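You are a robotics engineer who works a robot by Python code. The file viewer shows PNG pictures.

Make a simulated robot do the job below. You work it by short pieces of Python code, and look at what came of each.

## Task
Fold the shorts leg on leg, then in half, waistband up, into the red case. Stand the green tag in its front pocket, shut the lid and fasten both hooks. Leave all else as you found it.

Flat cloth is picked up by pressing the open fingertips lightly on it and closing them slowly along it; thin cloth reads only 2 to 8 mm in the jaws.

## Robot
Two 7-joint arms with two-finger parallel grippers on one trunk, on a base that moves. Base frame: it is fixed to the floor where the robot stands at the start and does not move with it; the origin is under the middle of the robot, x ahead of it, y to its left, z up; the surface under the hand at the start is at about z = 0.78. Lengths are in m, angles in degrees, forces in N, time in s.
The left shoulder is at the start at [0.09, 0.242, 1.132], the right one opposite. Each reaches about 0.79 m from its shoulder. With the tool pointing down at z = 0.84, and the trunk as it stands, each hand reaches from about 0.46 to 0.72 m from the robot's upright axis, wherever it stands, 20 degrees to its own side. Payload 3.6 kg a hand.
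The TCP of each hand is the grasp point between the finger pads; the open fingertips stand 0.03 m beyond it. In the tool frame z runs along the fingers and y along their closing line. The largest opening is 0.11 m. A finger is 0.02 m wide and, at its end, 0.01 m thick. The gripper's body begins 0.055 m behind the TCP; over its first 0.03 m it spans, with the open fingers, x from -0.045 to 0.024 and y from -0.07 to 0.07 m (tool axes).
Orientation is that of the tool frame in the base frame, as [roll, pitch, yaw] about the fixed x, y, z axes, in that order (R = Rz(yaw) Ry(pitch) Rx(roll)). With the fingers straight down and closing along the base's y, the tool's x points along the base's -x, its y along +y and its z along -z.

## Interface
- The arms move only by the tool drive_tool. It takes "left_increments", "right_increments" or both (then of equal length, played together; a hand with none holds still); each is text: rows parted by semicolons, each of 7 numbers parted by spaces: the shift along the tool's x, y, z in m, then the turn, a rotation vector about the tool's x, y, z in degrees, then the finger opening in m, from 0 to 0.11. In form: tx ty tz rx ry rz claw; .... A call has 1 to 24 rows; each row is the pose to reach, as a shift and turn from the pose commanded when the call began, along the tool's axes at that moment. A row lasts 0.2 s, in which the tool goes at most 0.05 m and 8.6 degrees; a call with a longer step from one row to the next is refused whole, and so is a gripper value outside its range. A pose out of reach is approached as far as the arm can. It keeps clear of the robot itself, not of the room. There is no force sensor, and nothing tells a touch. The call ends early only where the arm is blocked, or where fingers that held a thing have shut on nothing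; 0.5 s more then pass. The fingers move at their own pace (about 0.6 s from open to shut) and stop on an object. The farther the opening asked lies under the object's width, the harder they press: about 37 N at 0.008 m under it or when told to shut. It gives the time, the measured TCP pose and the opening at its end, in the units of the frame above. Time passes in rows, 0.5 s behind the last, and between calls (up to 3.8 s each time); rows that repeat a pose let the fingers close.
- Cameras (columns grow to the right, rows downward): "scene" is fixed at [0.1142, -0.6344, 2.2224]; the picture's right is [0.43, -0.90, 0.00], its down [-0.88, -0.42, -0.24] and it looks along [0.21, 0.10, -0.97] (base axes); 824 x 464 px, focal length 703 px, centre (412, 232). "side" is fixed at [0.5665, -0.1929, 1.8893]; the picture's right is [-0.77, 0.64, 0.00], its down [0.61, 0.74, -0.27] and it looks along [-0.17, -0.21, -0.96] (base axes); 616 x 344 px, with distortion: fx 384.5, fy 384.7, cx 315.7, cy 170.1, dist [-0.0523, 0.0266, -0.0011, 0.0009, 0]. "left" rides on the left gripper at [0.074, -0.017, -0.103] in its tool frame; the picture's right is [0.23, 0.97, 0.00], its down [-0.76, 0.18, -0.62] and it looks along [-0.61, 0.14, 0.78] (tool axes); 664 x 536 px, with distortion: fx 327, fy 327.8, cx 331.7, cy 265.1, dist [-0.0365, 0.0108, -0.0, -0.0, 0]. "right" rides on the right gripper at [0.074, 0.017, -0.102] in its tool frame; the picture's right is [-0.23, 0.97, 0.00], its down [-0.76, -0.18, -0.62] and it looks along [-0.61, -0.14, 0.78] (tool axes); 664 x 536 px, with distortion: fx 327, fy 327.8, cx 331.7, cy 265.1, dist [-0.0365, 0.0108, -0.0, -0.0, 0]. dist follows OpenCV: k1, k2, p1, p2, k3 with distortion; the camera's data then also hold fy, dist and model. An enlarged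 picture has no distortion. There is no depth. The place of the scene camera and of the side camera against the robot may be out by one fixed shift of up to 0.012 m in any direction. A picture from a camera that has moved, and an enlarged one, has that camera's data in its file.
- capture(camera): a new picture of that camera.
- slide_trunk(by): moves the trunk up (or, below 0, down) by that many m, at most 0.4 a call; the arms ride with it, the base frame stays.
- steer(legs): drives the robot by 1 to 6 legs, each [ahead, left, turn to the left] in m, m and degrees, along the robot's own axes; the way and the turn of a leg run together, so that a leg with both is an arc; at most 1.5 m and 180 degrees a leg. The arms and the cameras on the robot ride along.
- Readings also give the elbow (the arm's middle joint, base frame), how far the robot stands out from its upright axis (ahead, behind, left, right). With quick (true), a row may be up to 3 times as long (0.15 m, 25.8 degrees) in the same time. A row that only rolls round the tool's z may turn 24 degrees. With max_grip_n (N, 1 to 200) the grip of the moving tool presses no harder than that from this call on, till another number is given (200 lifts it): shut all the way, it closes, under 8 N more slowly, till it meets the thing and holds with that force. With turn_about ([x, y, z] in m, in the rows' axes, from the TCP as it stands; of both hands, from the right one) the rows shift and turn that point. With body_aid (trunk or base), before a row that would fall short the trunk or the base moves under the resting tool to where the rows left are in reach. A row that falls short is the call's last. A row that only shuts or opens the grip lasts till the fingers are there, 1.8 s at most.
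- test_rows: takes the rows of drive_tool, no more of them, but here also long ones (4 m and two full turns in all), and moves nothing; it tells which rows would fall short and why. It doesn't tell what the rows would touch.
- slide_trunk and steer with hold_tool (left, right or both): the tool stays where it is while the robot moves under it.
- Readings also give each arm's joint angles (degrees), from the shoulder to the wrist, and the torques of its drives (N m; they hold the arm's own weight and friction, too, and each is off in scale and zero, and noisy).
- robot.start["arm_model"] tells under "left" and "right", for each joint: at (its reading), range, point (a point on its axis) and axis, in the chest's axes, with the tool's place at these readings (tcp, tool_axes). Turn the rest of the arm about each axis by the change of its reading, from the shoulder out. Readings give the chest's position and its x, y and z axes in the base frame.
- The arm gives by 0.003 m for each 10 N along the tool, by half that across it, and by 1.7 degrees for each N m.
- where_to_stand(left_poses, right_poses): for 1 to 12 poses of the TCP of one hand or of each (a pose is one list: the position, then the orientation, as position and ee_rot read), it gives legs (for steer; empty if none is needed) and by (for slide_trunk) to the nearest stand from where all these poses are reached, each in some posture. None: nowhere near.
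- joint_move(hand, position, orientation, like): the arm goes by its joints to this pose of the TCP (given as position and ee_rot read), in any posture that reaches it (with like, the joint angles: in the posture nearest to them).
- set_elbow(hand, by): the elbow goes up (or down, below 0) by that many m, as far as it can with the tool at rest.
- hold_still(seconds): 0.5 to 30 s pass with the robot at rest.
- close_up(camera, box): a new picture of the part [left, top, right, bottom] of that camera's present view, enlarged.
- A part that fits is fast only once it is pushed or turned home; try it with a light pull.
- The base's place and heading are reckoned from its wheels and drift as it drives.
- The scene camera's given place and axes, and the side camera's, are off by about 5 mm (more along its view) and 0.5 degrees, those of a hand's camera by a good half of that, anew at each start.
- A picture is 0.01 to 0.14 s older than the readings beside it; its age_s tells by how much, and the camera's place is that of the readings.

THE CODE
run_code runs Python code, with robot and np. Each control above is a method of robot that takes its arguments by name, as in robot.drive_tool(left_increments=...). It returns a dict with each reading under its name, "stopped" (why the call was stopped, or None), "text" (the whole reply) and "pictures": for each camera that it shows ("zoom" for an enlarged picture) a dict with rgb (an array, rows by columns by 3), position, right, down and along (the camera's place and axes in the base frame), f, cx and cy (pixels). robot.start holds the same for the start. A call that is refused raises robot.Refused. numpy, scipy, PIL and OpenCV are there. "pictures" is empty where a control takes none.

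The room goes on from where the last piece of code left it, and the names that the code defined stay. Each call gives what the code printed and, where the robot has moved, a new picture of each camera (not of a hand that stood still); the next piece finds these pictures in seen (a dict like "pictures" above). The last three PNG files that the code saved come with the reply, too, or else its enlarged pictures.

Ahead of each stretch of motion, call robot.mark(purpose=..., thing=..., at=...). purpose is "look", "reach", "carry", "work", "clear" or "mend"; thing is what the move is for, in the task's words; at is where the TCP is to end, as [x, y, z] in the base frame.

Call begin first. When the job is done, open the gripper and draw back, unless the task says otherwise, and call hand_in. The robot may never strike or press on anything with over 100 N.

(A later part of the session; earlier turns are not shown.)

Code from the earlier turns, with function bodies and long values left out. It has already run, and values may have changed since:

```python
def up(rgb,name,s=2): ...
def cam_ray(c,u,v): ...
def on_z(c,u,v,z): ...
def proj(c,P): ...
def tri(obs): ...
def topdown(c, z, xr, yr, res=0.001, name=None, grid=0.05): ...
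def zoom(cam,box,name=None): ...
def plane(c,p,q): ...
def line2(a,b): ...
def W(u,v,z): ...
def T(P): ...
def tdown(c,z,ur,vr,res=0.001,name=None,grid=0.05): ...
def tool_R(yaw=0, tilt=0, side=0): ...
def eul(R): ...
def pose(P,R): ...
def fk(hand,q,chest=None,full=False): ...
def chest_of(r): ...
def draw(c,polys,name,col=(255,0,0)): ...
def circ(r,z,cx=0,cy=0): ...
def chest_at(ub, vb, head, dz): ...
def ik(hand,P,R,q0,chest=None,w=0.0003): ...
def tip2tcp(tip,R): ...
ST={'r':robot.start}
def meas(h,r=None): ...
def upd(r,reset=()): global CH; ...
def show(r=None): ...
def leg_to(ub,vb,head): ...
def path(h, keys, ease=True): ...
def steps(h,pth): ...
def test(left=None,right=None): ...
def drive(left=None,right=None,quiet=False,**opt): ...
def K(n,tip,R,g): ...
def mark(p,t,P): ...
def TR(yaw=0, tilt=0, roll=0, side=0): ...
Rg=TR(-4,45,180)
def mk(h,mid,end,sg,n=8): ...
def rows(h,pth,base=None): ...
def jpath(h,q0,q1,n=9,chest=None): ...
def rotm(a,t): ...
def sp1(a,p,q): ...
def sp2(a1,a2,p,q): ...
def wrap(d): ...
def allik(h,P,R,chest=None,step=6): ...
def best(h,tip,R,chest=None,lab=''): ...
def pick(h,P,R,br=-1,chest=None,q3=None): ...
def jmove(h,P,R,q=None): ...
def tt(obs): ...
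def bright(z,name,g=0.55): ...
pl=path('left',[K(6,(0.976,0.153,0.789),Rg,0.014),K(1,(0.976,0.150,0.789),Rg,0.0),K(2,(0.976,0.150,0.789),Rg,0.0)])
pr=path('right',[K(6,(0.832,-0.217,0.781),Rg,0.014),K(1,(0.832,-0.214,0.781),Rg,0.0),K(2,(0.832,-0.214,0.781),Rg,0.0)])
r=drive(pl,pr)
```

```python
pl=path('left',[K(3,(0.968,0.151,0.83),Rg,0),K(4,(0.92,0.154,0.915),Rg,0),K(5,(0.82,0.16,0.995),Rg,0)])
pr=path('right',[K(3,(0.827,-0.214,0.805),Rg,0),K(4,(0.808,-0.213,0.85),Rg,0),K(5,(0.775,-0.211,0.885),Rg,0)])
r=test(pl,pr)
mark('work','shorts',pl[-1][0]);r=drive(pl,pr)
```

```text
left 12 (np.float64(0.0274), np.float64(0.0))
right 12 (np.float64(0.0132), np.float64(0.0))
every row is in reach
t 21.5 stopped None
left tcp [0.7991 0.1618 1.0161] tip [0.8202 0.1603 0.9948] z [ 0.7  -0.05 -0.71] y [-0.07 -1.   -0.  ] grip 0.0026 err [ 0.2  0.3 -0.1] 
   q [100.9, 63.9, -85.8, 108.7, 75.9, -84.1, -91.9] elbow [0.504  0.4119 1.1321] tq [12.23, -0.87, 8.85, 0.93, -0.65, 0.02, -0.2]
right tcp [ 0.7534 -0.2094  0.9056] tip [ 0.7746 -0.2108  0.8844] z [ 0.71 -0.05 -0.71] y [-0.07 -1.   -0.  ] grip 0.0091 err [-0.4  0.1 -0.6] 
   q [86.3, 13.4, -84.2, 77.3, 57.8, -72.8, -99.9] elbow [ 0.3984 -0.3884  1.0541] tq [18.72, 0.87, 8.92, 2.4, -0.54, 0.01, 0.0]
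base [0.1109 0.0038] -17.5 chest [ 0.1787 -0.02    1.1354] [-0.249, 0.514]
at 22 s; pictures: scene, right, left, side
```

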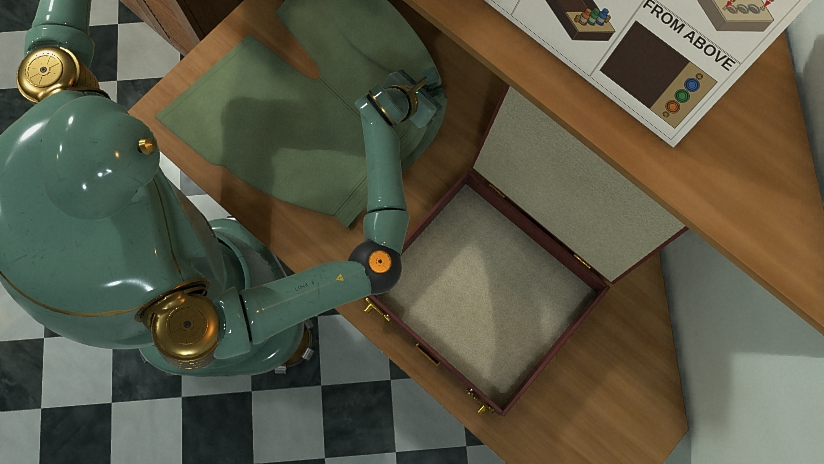

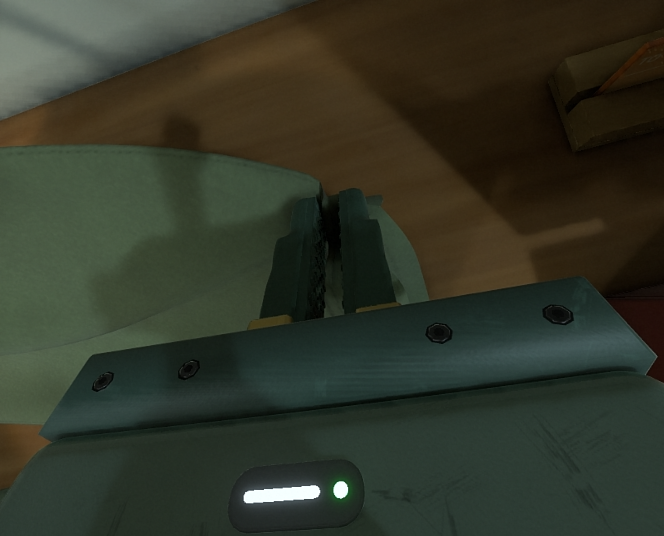

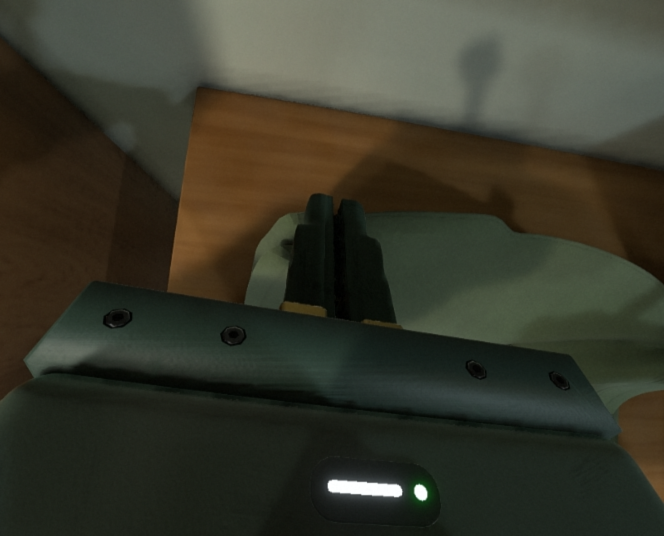

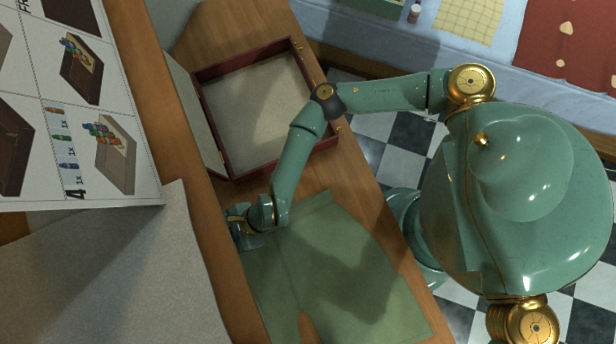

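```python
S4=dict(seen)
t3=zoom('right',[520,10,664,170]);bright(t3,'a.png')
z=zoom('scene',[230,0,500,200],'b.png')
c2=chest_at(-0.15,0.0,-17.5,0)
for tl in(45,60,75):
    best('left',(0.56,0.17,0.995),TR(-4,tl,180),c2,str(tl));best('left',(0.372,0.188,0.81),TR(-4,tl,180),c2,str(tl))
    best('right',(0.515,-0.2,0.885),TR(-4,tl,180),c2,str(tl));best('right',(0.468,-0.193,0.81),TR(-4,tl,180),c2,str(tl))
```

```text
45 left | A m29 [ 51  12   9 109 134 132 -46] el[0.24 0.2  0.92] | B m75 [ 87  65 -69 109  75 -89 -95] el[0.24 0.41 1.1 ]
45 left | A m11 [ -2  -2  15 139 153  96 -30] el[-0.03  0.21  0.82] | B m76 [ 11  68 -33 139  32 -87 -76] el[0.12 0.47 1.  ]
45 right | A m24 [ 111    5 -123   76 -137   50   71] el[ 0.16 -0.36  1.17] | B m34 [ 92  11 -93  76  60 -69 -95] el[ 0.15 -0.38  1.08]
45 right | A m12 [ 40 -10 -27  84 148  83  -8] el[ 0.04 -0.24  0.88] | B m37 [ 81  15 -93  84  47 -71 -87] el[ 0.12 -0.39  1.02]
60 left | A m18 [ 42   3  15 117 145 106 -38] el[0.19 0.17 0.88] | B m80 [ 69  67 -57 117  51 -82 -90] el[0.22 0.43 1.07]
60 left | A m33 [  68   73 -111  137  131   94   84] el[0.18 0.45 1.06] | B m76 [ 14  71 -51 137   3 -85 -60] el[0.12 0.47 1.01]
60 right | A m12 [ 44 -10 -27  84 150  70  -1] el[ 0.06 -0.25  0.89] | B m37 [ 85  15 -93  84  34 -67 -81] el[ 0.13 -0.4   1.05]
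60 right | A m15 [ 33  -4 -33  88 148  62   9] el[ 0.01 -0.26  0.85] | B m40 [ 74  17 -93  88  21 -70 -75] el[ 0.1  -0.4   0.99]
75 left | A m4 [ 31   3  15 121 159  77 -25] el[0.14 0.18 0.85] | B m83 [ 46  62 -39 121  23 -75 -89] el[0.19 0.43 1.01]
75 left | A m59 [ 37  70 -87 130 105  98  84] el[0.15 0.45 1.01] | B m76 [ 11  66 -57 130 -22 -88 -48] el[0.11 0.46 0.98]
75 right | A m19 [ 46   3 -45  84 145  53  33] el[ 0.05 -0.31  0.89] | B m38 [ 78  16 -93  84   7 -66 -68] el[ 0.12 -0.4   1.01]
75 right | A m31 [ 41  10 -57  86 133  52  54] el[ 0.02 -0.34  0.87] | B m40 [ 66  17 -93  86  -6 -68 -63] el[ 0.08 -0.39  0.96]
at 22 s; pictures: a.png, b.png
```

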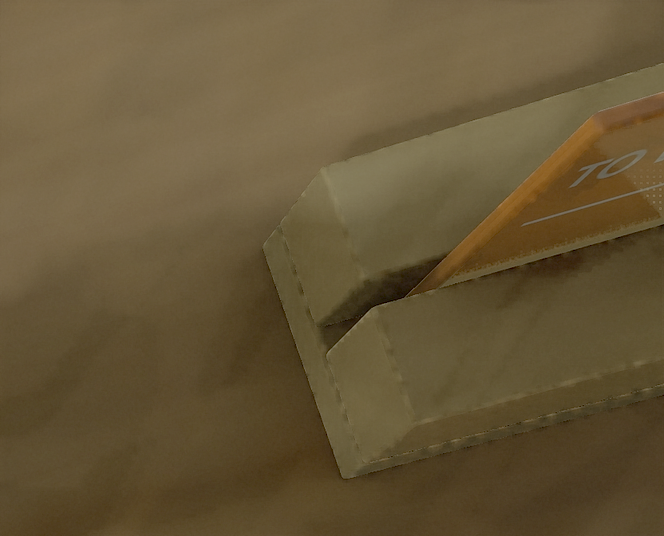

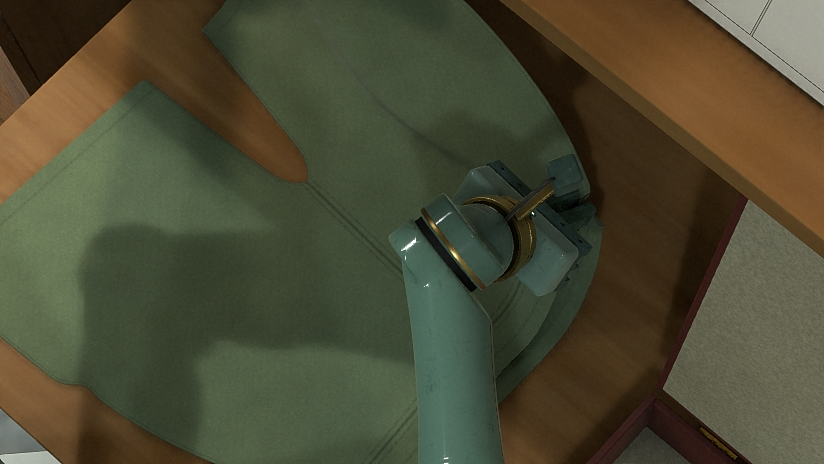

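```python
R80=TR(-4,80,180)
pl=path('left',[K(7,(0.76,0.165,1.052),R80,0)])
pr=path('right',[K(7,(0.70,-0.207,0.938),R80,0)])
r=test(pl,pr)
if 'every row' in r['text']:
    mark('work','shorts',pl[-1][0]);r=drive(pl,pr,quiet=True)
    if not r['stopped']:
        leg=leg_to(-0.09,0.0,0);print(leg)
        r=robot.steer(legs=[leg],hold_tool='both');upd(r);print(r['text'][:300])
    show()
```

```text
left 7 (np.float64(0.0114), np.float64(5.0))
right 7 (np.float64(0.013), np.float64(5.0))
every row is in reach
[-0.19879332074863929, -0.03448559796468699, 17.5]
time: 28.9
left_position: [0.7507, -0.039, 1.0572]
left_ee_rot: [-179.0, -79.9, -20.8]
left_grip_width: 0.0026
left_joint angles: [98.5, 22.3, -92.7, 59.9, 20.8, -39.1, -86.8]
left_joint torques: [19.07, -0.39, 7.48, 0.77, -0.49, -0.11, -0.22]
left_elbow: [0.379, 0.237, 1.115]
right_position: [0.591
t 28.9 stopped None
left tcp [0.7324 0.1694 1.0572] tip [0.7618 0.1675 1.0519] z [ 0.98 -0.06 -0.18] y [-0.07 -1.   -0.  ] grip 0.0026 err [ 1.8  2.4 -0. ] 
   q [98.5, 22.3, -92.7, 59.9, 20.8, -39.1, -86.8] elbow [0.299  0.3323 1.115 ] tq [19.07, -0.39, 7.48, 0.77, -0.49, -0.11, -0.22]
right tcp [ 0.6734 -0.2017  0.9434] tip [ 0.7029 -0.2035  0.9381] z [ 0.98 -0.06 -0.18] y [-0.06 -1.   -0.  ] grip 0.0091 err [2.9 3.2 0.2] 
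   q [80.6, 30.4, -84.7, 75.9, 4.5, -57.5, -70.6] elbow [ 0.2707 -0.3749  1.033 ] tq [17.93, 2.4, 8.86, 2.62, -0.73, -0.2, -0.04]
base [-0.0849 -0.0047] 0.40000000000000036 chest [-0.0168 -0.0028  1.1352] [-0.248, 0.515]
at 29 s; pictures: scene, right, left, side
```

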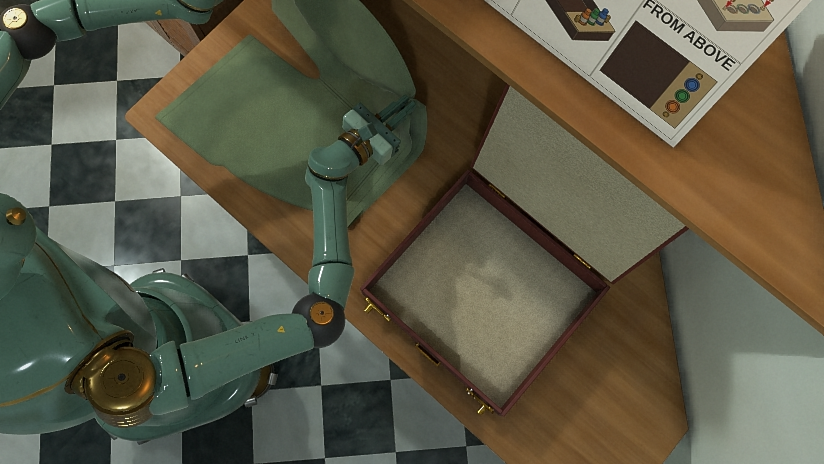

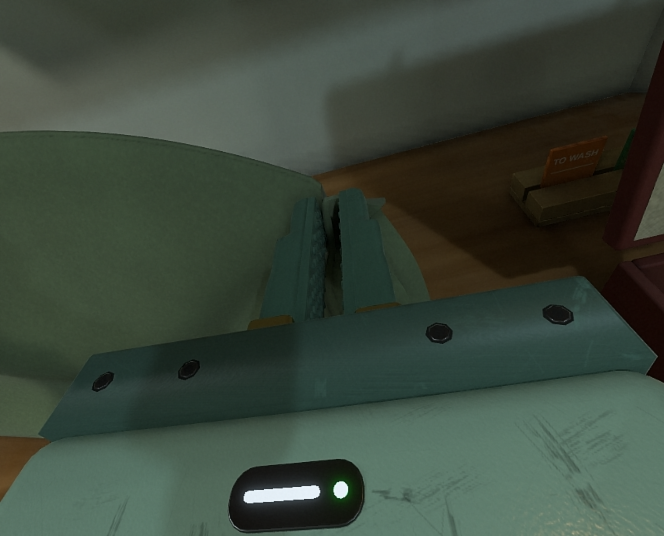

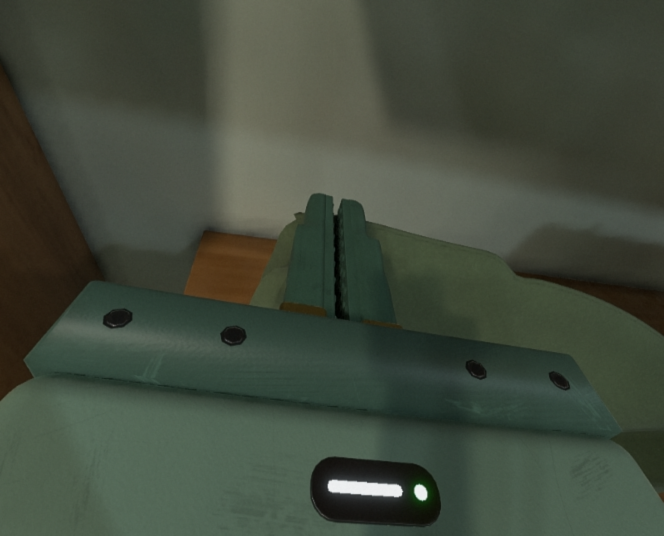

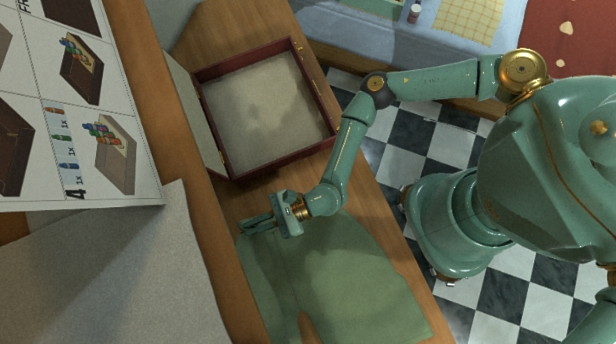

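```python
S5=dict(seen)
t4=zoom('right',[495,100,664,250]);bright(t4,'a.png')
def tipmodel(h):
    P,R=meas(h);g=ST['r'][h+'_grip_width'];out=[]
    for s in(1,-1):
        y=s*g/2;out.append([P+R@np.array(p) for p in[(-0.01,y,0.03),(0.01,y,0.03),(0.01,y+s*0.01,0.03),(-0.01,y+s*0.01,0.03),(-0.01,y,0.03)]])
    out.append([P+R@np.array([0.074,0.017*(1 if h=='right' else -1),-0.103])])
    return out
z5=zoom('scene',[290,40,470,240]);draw(z5,tipmodel('right'),'b.png')
z6_=zoom('side',[215,170,385,280]);draw(z6_,tipmodel('right'),'c.png')
```

```text
at 30 s; pictures: a.png, b.png, c.png
```

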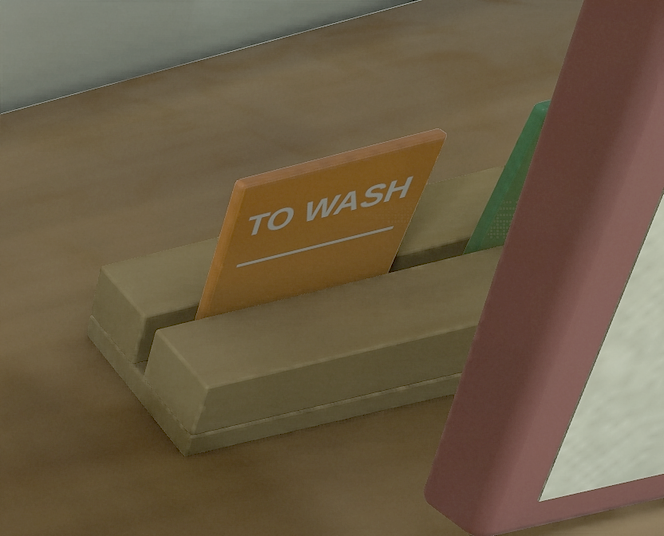

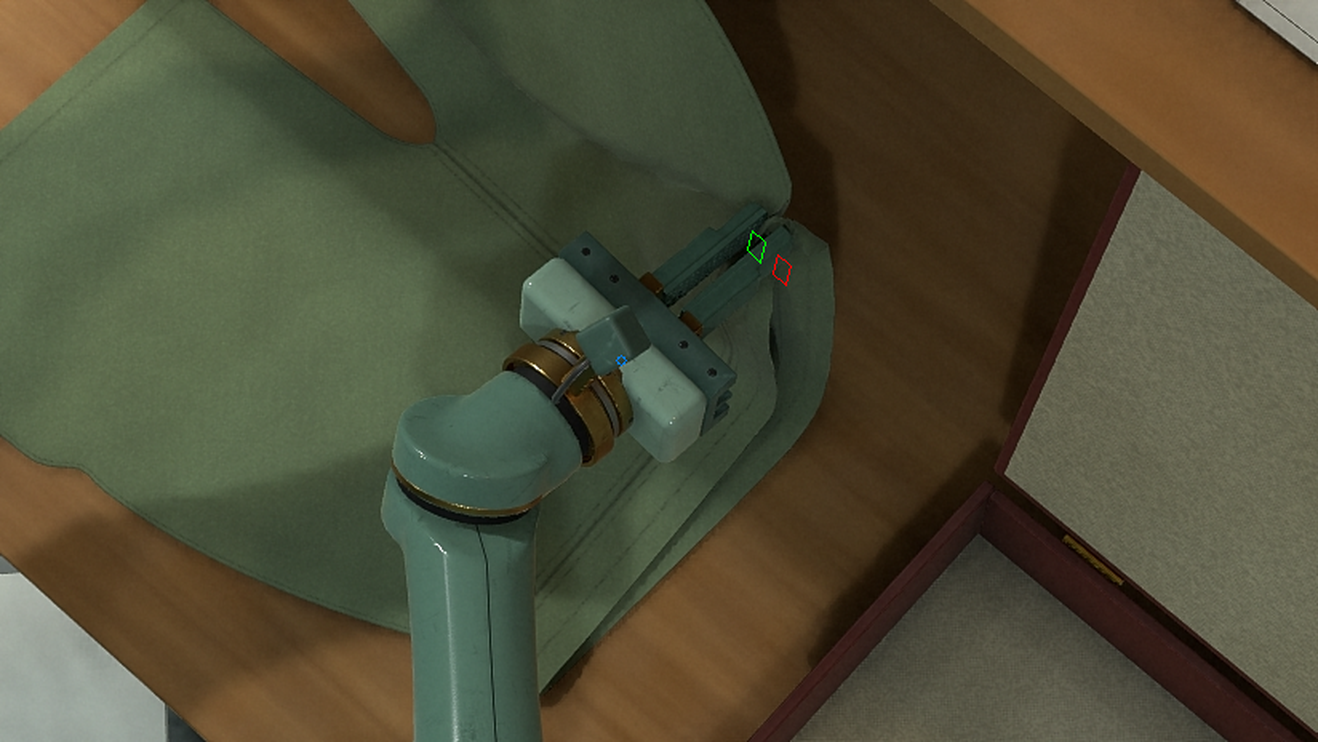

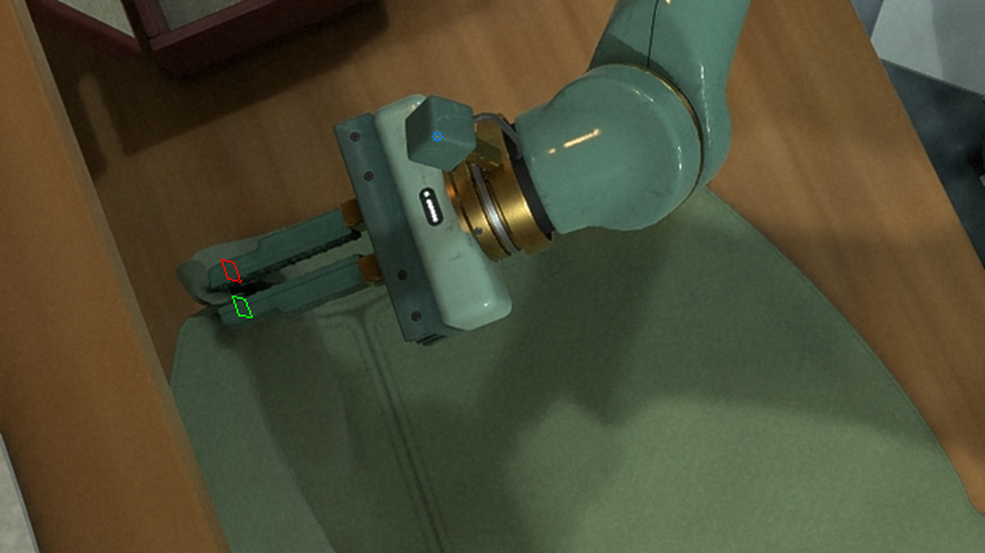

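```python
def arc(c,rad,hz,z_end,v0,v1,ph0,n,tilts):
    out=[]
    for i in range(1,n+1):
        s=i/n;s=s*s*(3-2*s)*0.5+s*0.5;ph=np.radians(ph0+(180-ph0)*s)
        R=TR(-4,np.interp(s,[0,0.5,1],tilts),180)
        out.append((tip2tcp(W(c+rad*np.cos(ph),v0+(v1-v0)*s,0.785+hz*np.sin(ph)+(z_end-0.785)*s**2),R),R,0))
    return out
pl=arc(0.671,0.294,0.275,0.812,0.165,0.19,72,22,[80,85,72])
pr=arc(0.647,0.181,0.158,0.812,-0.207,-0.194,73,22,[80,85,62])
r=test(pl,pr)
if 'every row' in r['text']:
    mark('work','shorts',pl[-1][0]);r=drive(pl,pr)
```

```text
left 22 (np.float64(0.0304), np.float64(1.47))
right 22 (np.float64(0.0182), np.float64(2.61))
every row is in reach
t 35.7 stopped None
left tcp [0.3494 0.1946 0.8217] tip [0.3779 0.1928 0.8124] z [ 0.95 -0.06 -0.31] y [-0.07 -1.   -0.  ] grip 0.0026 err [0.8 2.7 0.4] 
   q [58.3, 53.9, -104.8, 130.8, -8.9, -96.0, -46.8] elbow [0.1446 0.4753 0.9851] tq [7.45, 3.07, 4.24, 5.17, -0.72, -0.64, -0.16]
right tcp [ 0.4418 -0.1897  0.8275] tip [ 0.4682 -0.1914  0.8134] z [ 0.88 -0.06 -0.47] y [-0.06 -1.   -0.  ] grip 0.0088 err [2.2 2.5 1.4] 
   q [56.4, 45.9, -82.2, 120.1, 15.4, -91.6, -62.8] elbow [ 0.1759 -0.4469  0.9659] tq [11.08, 3.81, 7.42, 4.55, -0.88, -0.28, -0.03]
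base [-0.0848 -0.0047] 0.40000000000000036 chest [-0.0169 -0.0027  1.1352] [-0.248, 0.515]
at 36 s; pictures: scene, right, left, side
```

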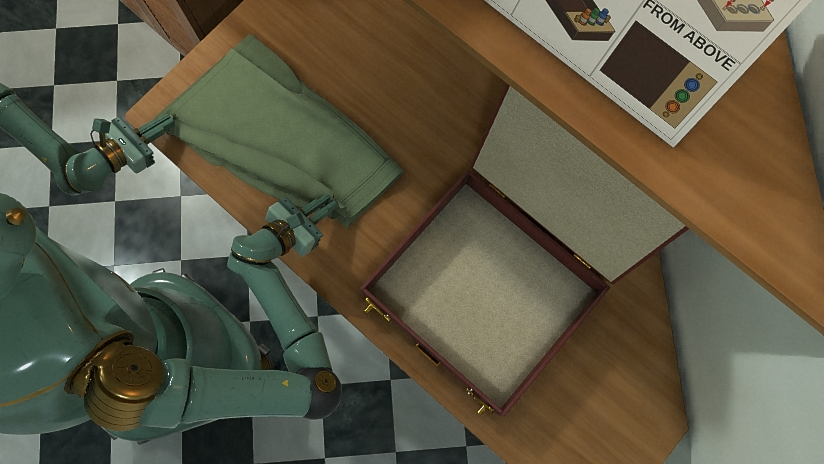

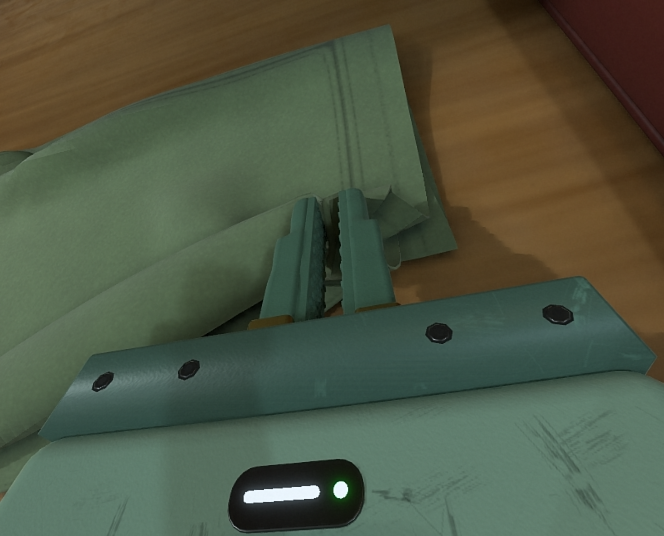

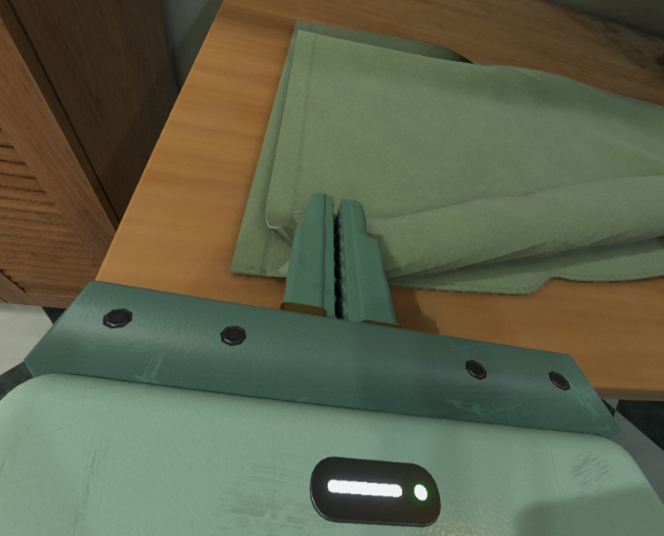

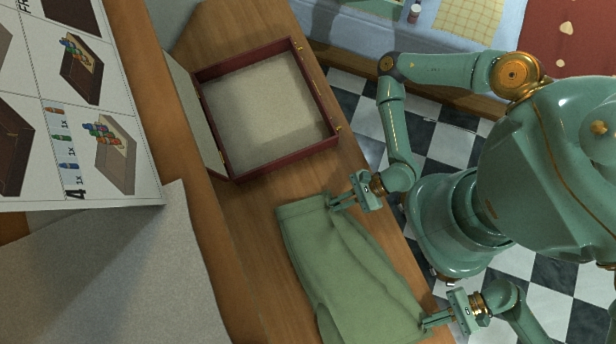

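```python
S6=dict(seen)
z=zoom('scene',[120,20,420,240],'a.png');z=zoom('side',[260,170,460,344],'b.png');z=zoom('left',[200,60,664,330],'c.png')
```

```text
at 36 s; pictures: a.png, b.png, c.png
```

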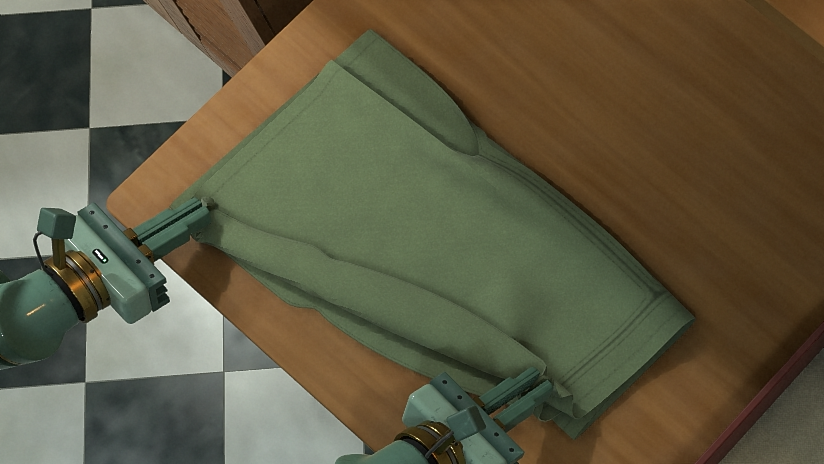

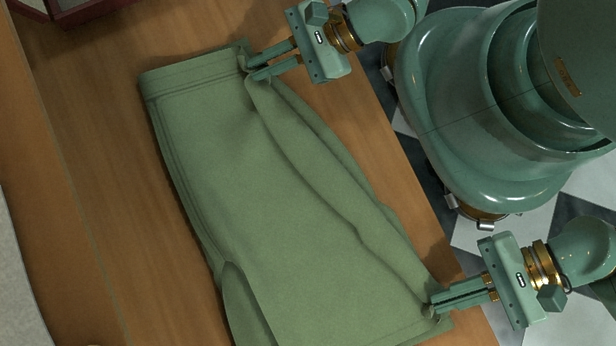

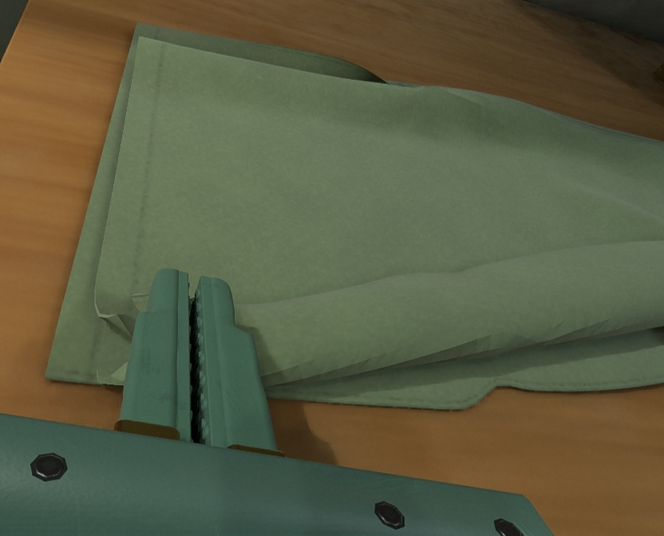

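```python
zz=zoom('scene',[110,10,430,250])
tdown(zz,0.79,(0.28,0.75),(-0.32,0.32),0.0006,'a.png')
zz2=zoom('side',[260,170,470,344])
tdown(zz2,0.79,(0.28,0.75),(-0.32,0.32),0.0006,'b.png')
z=zoom('right',[130,100,480,380],'c.png')
```

```text
at 36 s; pictures: a.png, b.png, c.png
```

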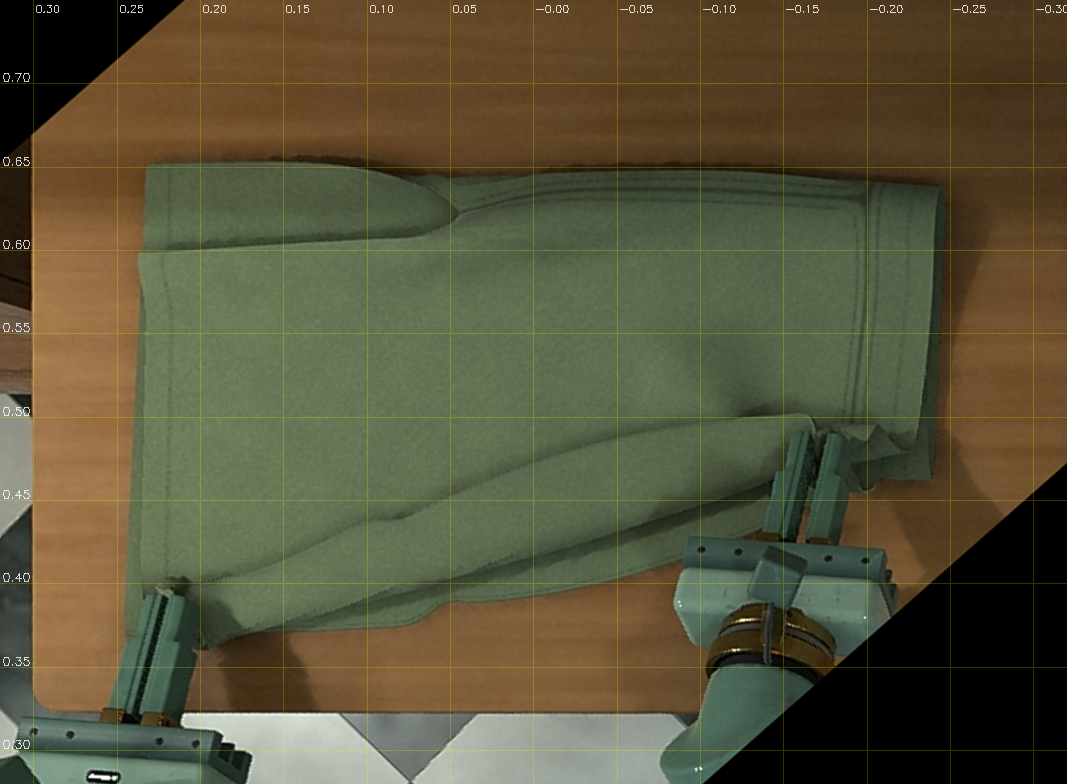

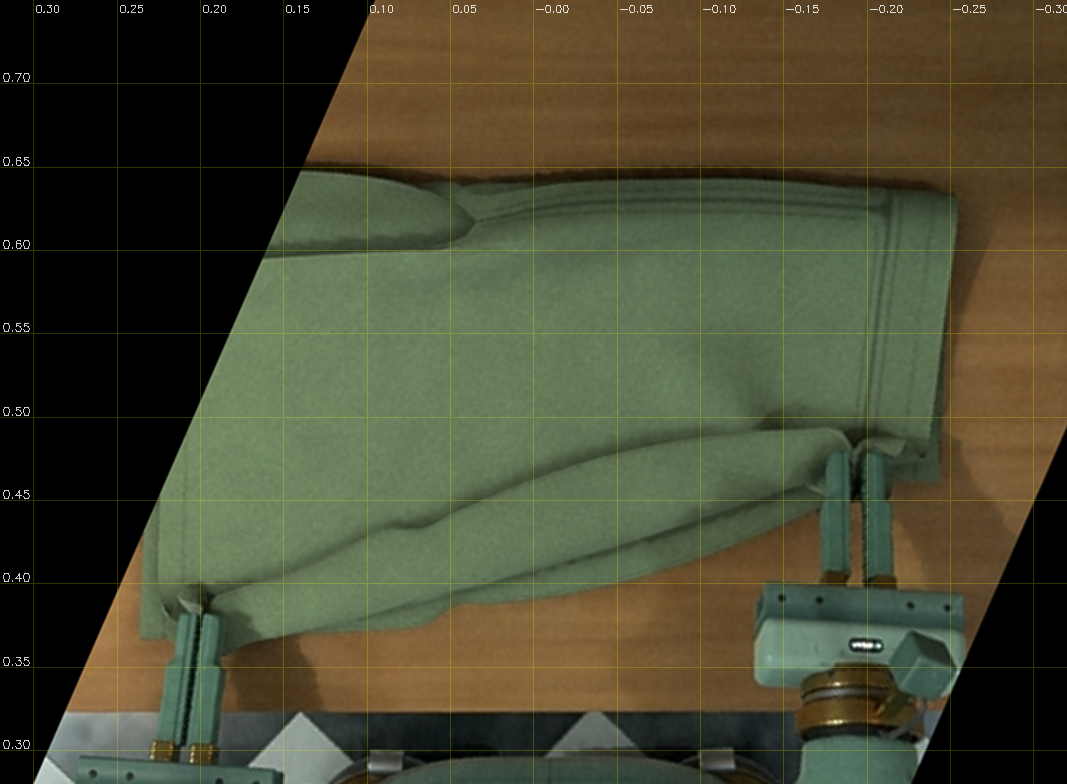

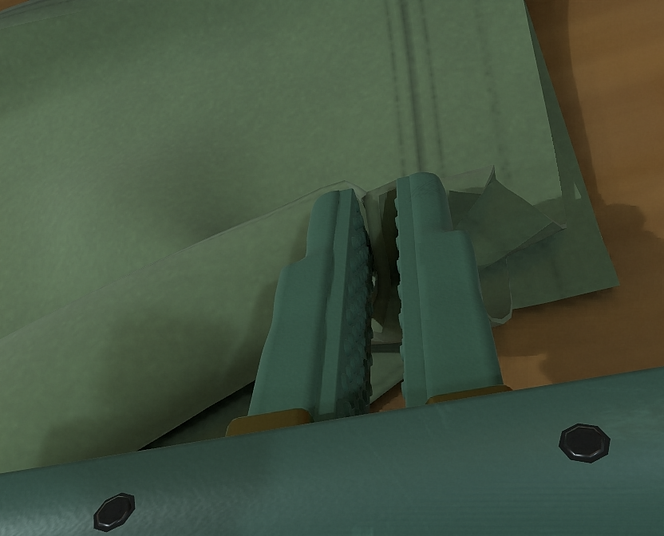

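```python
R90=TR(-4,92,180);R85=TR(-4,84,180)
pl=path('left',[K(6,(0.46,0.184,0.965),R85,0),K(7,(0.672,0.17,1.052),R90,0)])
pr=path('right',[K(6,(0.525,-0.198,0.892),TR(-4,80,180),0),K(7,(0.655,-0.205,0.937),R90,0)])
r=test(pl,pr)
if 'every row' in r['text']:
    mark('mend','shorts',pl[-1][0]);r=drive(pl,pr)
    z=zoom('scene',[200,0,480,230],'a.png')
```

```text
left 13 (np.float64(0.0389), np.float64(2.0))
right 13 (np.float64(0.0231), np.float64(3.0))
every row is in reach
t 38.9 stopped None
left tcp [0.6432 0.175  1.0519] tip [0.6731 0.1731 1.0529] z [ 1.   -0.06  0.03] y [-0.06 -1.   -0.  ] grip 0.0026 err [1.1 2.9 0.9] 
   q [91.4, 36.3, -91.2, 90.5, -0.3, -60.2, -63.4] elbow [0.2634 0.4023 1.0848] tq [15.77, 0.08, 8.79, 2.42, -0.81, -0.5, -0.07]
right tcp [ 0.6276 -0.1998  0.9376] tip [ 0.6575 -0.2017  0.9385] z [ 1.   -0.07  0.03] y [-0.07 -1.    0.  ] grip 0.0088 err [2.5 3.2 1.6] 
   q [73.1, 34.1, -84.5, 85.2, -13.9, -68.0, -55.8] elbow [ 0.2478 -0.393   1.0051] tq [16.08, 2.75, 8.85, 3.02, -0.8, -0.37, -0.01]
base [-0.0849 -0.0046] 0.40000000000000036 chest [-0.0173 -0.0029  1.1359] [-0.248, 0.515]
at 39 s; pictures: scene, right, left, side, a.png
```

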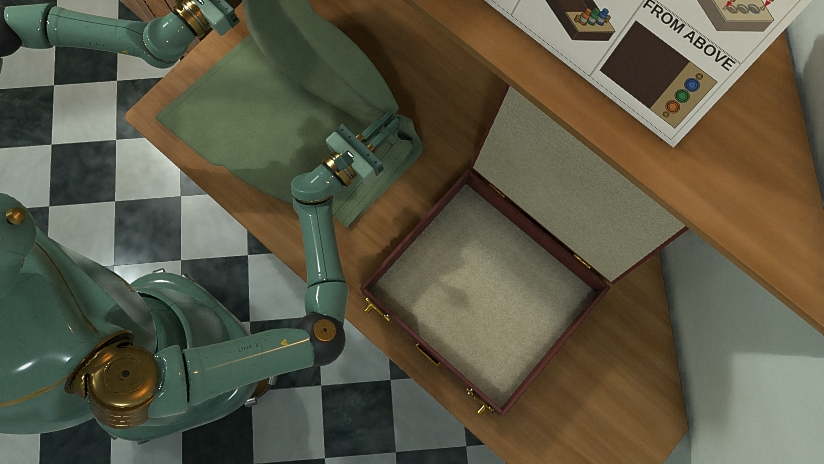

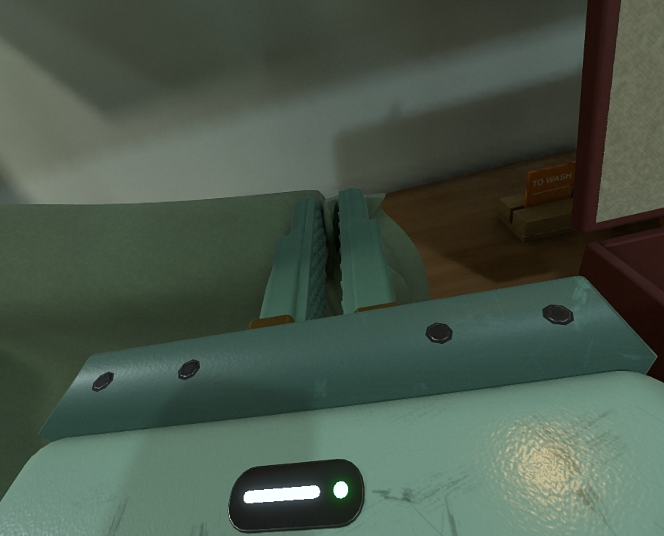

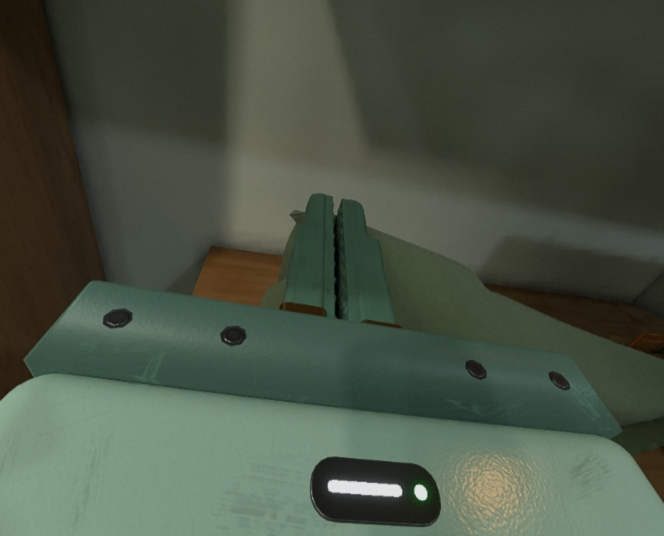

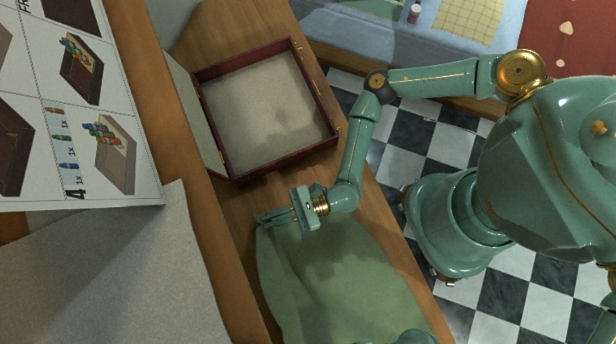

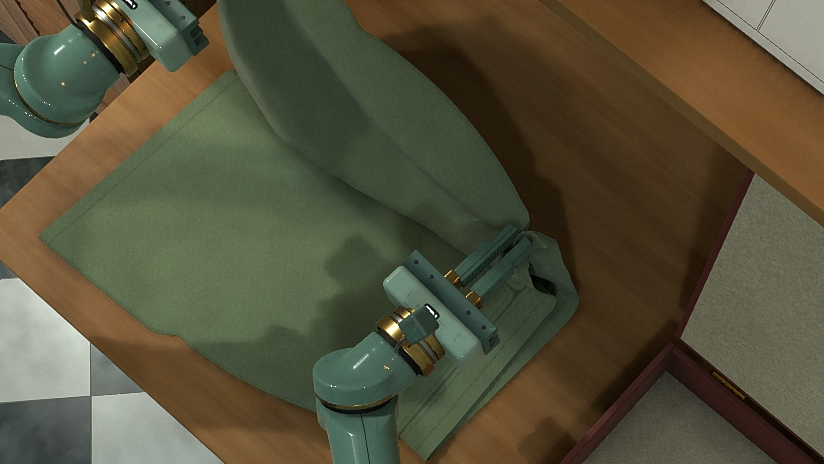

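```python
pl=path('left',[K(3,(0.69,0.17,1.072),R90,0),K(4,(0.635,0.174,1.035),R90,0),K(6,(0.52,0.184,0.945),R90,0),K(6,(0.432,0.19,0.835),R85,0)])
pr=path('right',[K(3,(0.668,-0.205,0.946),R90,0),K(4,(0.625,-0.203,0.925),R90,0),K(6,(0.553,-0.198,0.885),TR(-4,88,180),0),K(6,(0.504,-0.195,0.835),TR(-4,80,180),0)])
r=test(pl,pr)
if 'every row' in r['text']:
    mark('work','shorts',pl[-1][0]);r=drive(pl,pr)
    zz=zoom('scene',[110,10,430,250]);tdown(zz,0.79,(0.28,0.75),(-0.32,0.32),0.0006,'a.png')
```

```text
left 19 (np.float64(0.0261), np.float64(1.33))
right 19 (np.float64(0.0157), np.float64(1.33))
every row is in reach
t 44.8 stopped None
left tcp [0.403  0.1945 0.8384] tip [0.4328 0.1925 0.8353] z [ 0.99 -0.07 -0.1 ] y [-0.07 -1.   -0.  ] grip 0.0026 err [0.8 2.4 0.3] 
   q [58.3, 50.8, -100.7, 120.8, -20.2, -91.1, -43.9] elbow [0.1553 0.4637 0.9779] tq [8.64, 1.85, 5.31, 4.91, -0.76, -0.72, -0.28]
right tcp [ 0.4776 -0.1905  0.8408] tip [ 0.5071 -0.1924  0.8356] z [ 0.98 -0.06 -0.17] y [-0.06 -1.   -0.  ] grip 0.0088 err [3.1 2.4 0.6] 
   q [55.2, 42.9, -84.6, 110.5, -9.2, -86.7, -54.8] elbow [ 0.1788 -0.4345  0.954 ] tq [10.95, 3.37, 7.65, 5.19, -0.83, -0.41, -0.02]
base [-0.0848 -0.0047] 0.40000000000000036 chest [-0.0168 -0.0027  1.135 ] [-0.248, 0.515]
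at 45 s; pictures: scene, right, left, side, a.png
```

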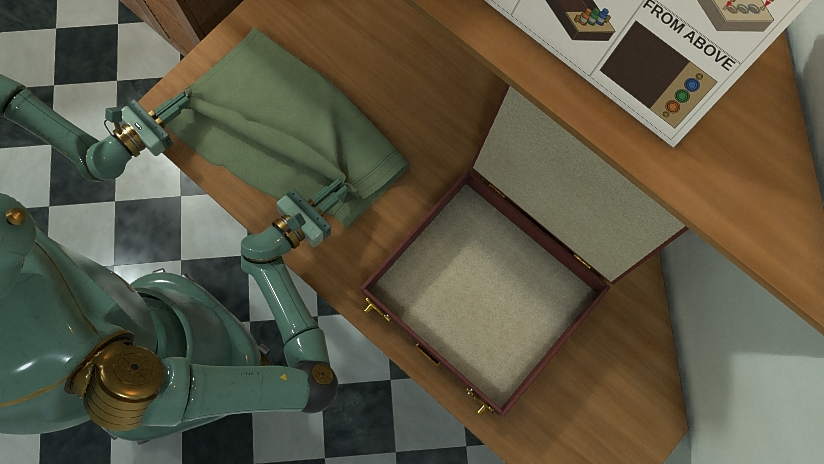

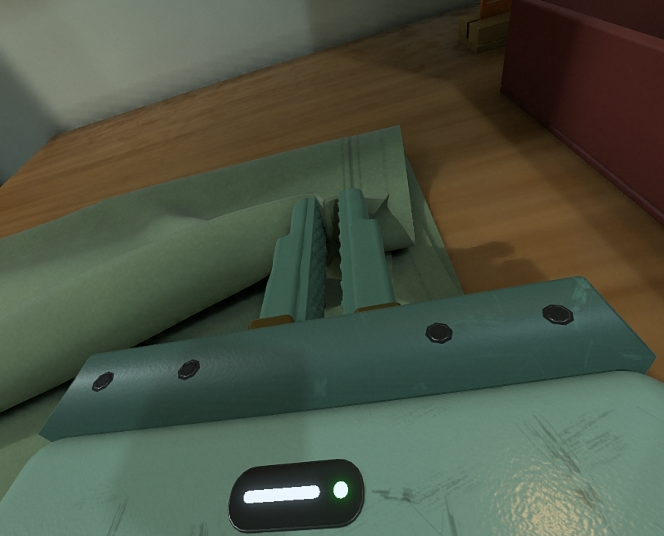

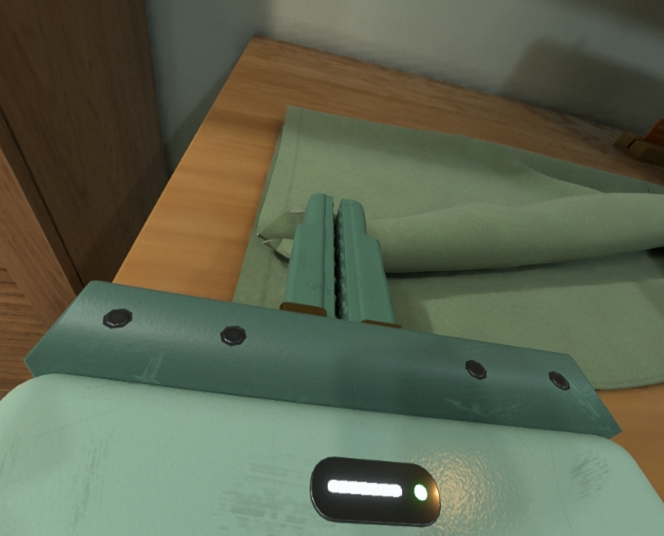

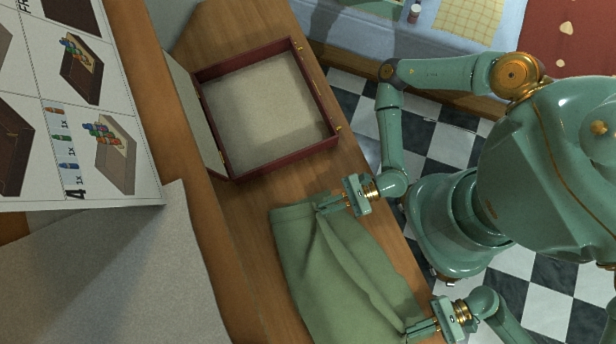

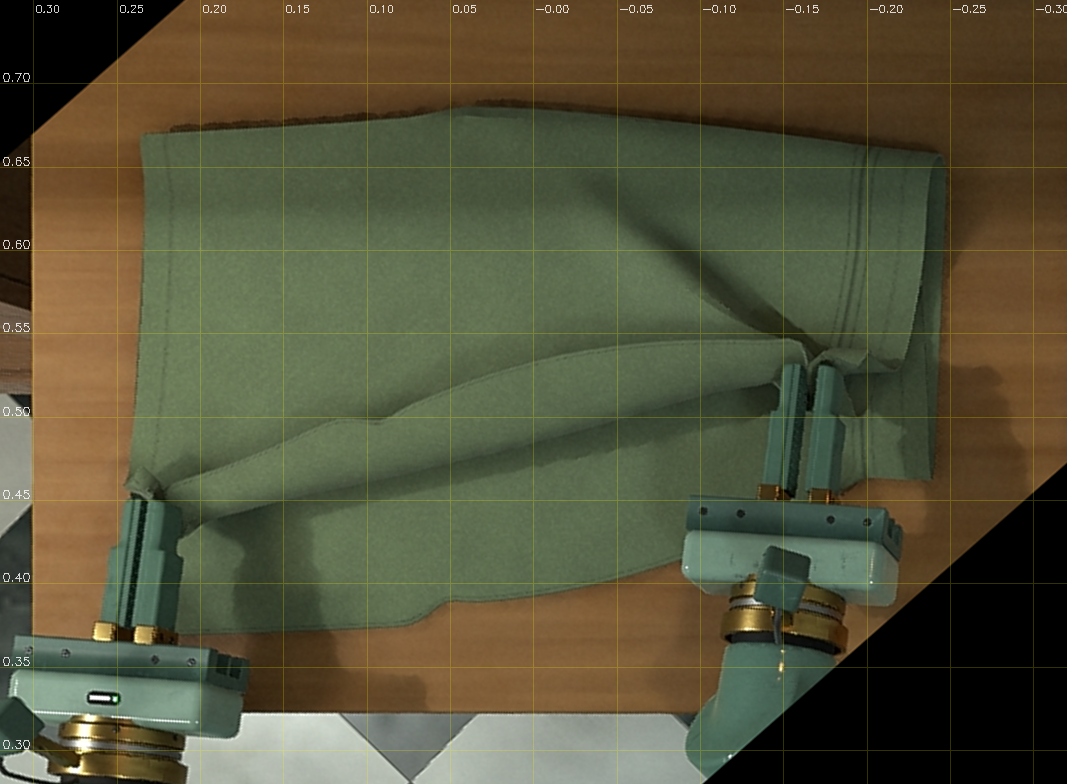

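```python
R80=TR(-4,80,180)
pl=path('left',[K(4,(0.409,0.191,0.83),R85,0)]);pr=path('right',[K(4,(0.500,-0.197,0.833),R80,0)])
mark('work','shorts',pl[-1][0]);r=drive(pl,pr,quiet=True)
pl=path('left',[K(2,(0.405,0.191,0.83),R85,0.035),K(4,(0.35,0.195,0.84),R85,0.04),K(4,(0.33,0.195,0.90),TR(-4,70,180),0.05)])
pr=path('right',[K(2,(0.496,-0.197,0.833),R80,0.04),K(4,(0.44,-0.195,0.842),R80,0.045),K(4,(0.41,-0.19,0.90),TR(-4,65,180),0.05)])
r=test(pl,pr)
mark('clear','shorts',pl[-1][0]);r=drive(pl,pr)
zz=zoom('scene',[110,10,430,250]);tdown(zz,0.79,(0.28,0.75),(-0.32,0.32),0.0006,'a.png')
```

```text
left 10 (np.float64(0.0232), np.float64(3.5))
right 10 (np.float64(0.0232), np.float64(3.75))
left hand would fall short: row 9, 10 (row 9: joint 4 at its end (1 is at the shoulder); short by 0.013 m and 2.0 degrees; the last pose is in reach with the trunk moved by 0.05 m; with body_aid the robot looks for a place from which the rows are in reach)
t 48.8 stopped None
left tcp [0.3077 0.1992 0.8759] tip [0.3366 0.1973 0.8682] z [ 0.96 -0.07 -0.26] y [-0.07 -1.   -0.01] grip 0.0476 err [  5.8   2.3 -34.4] 
   q [52.1, 59.3, -100.8, 143.9, -11.9, -103.1, -51.1] elbow [0.1145 0.4937 0.9891] tq [5.96, 2.49, 3.91, 6.04, -0.96, -0.52, -0.12]
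right tcp [ 0.3899 -0.1883  0.8915] tip [ 0.4178 -0.19    0.8806] z [ 0.93 -0.06 -0.36] y [-0.06 -1.   -0.01] grip 0.0478 err [  7.   -0.2 -21.2] 
   q [50.0, 49.0, -76.7, 136.4, 13.3, -105.9, -61.7] elbow [ 0.1515 -0.46    0.9591] tq [9.61, 3.5, 6.77, 5.5, -0.82, -0.27, -0.07]
base [-0.0848 -0.0047] 0.40000000000000036 chest [-0.017  -0.0028  1.1351] [-0.248, 0.515]
at 49 s; pictures: scene, right, left, side, a.png
```

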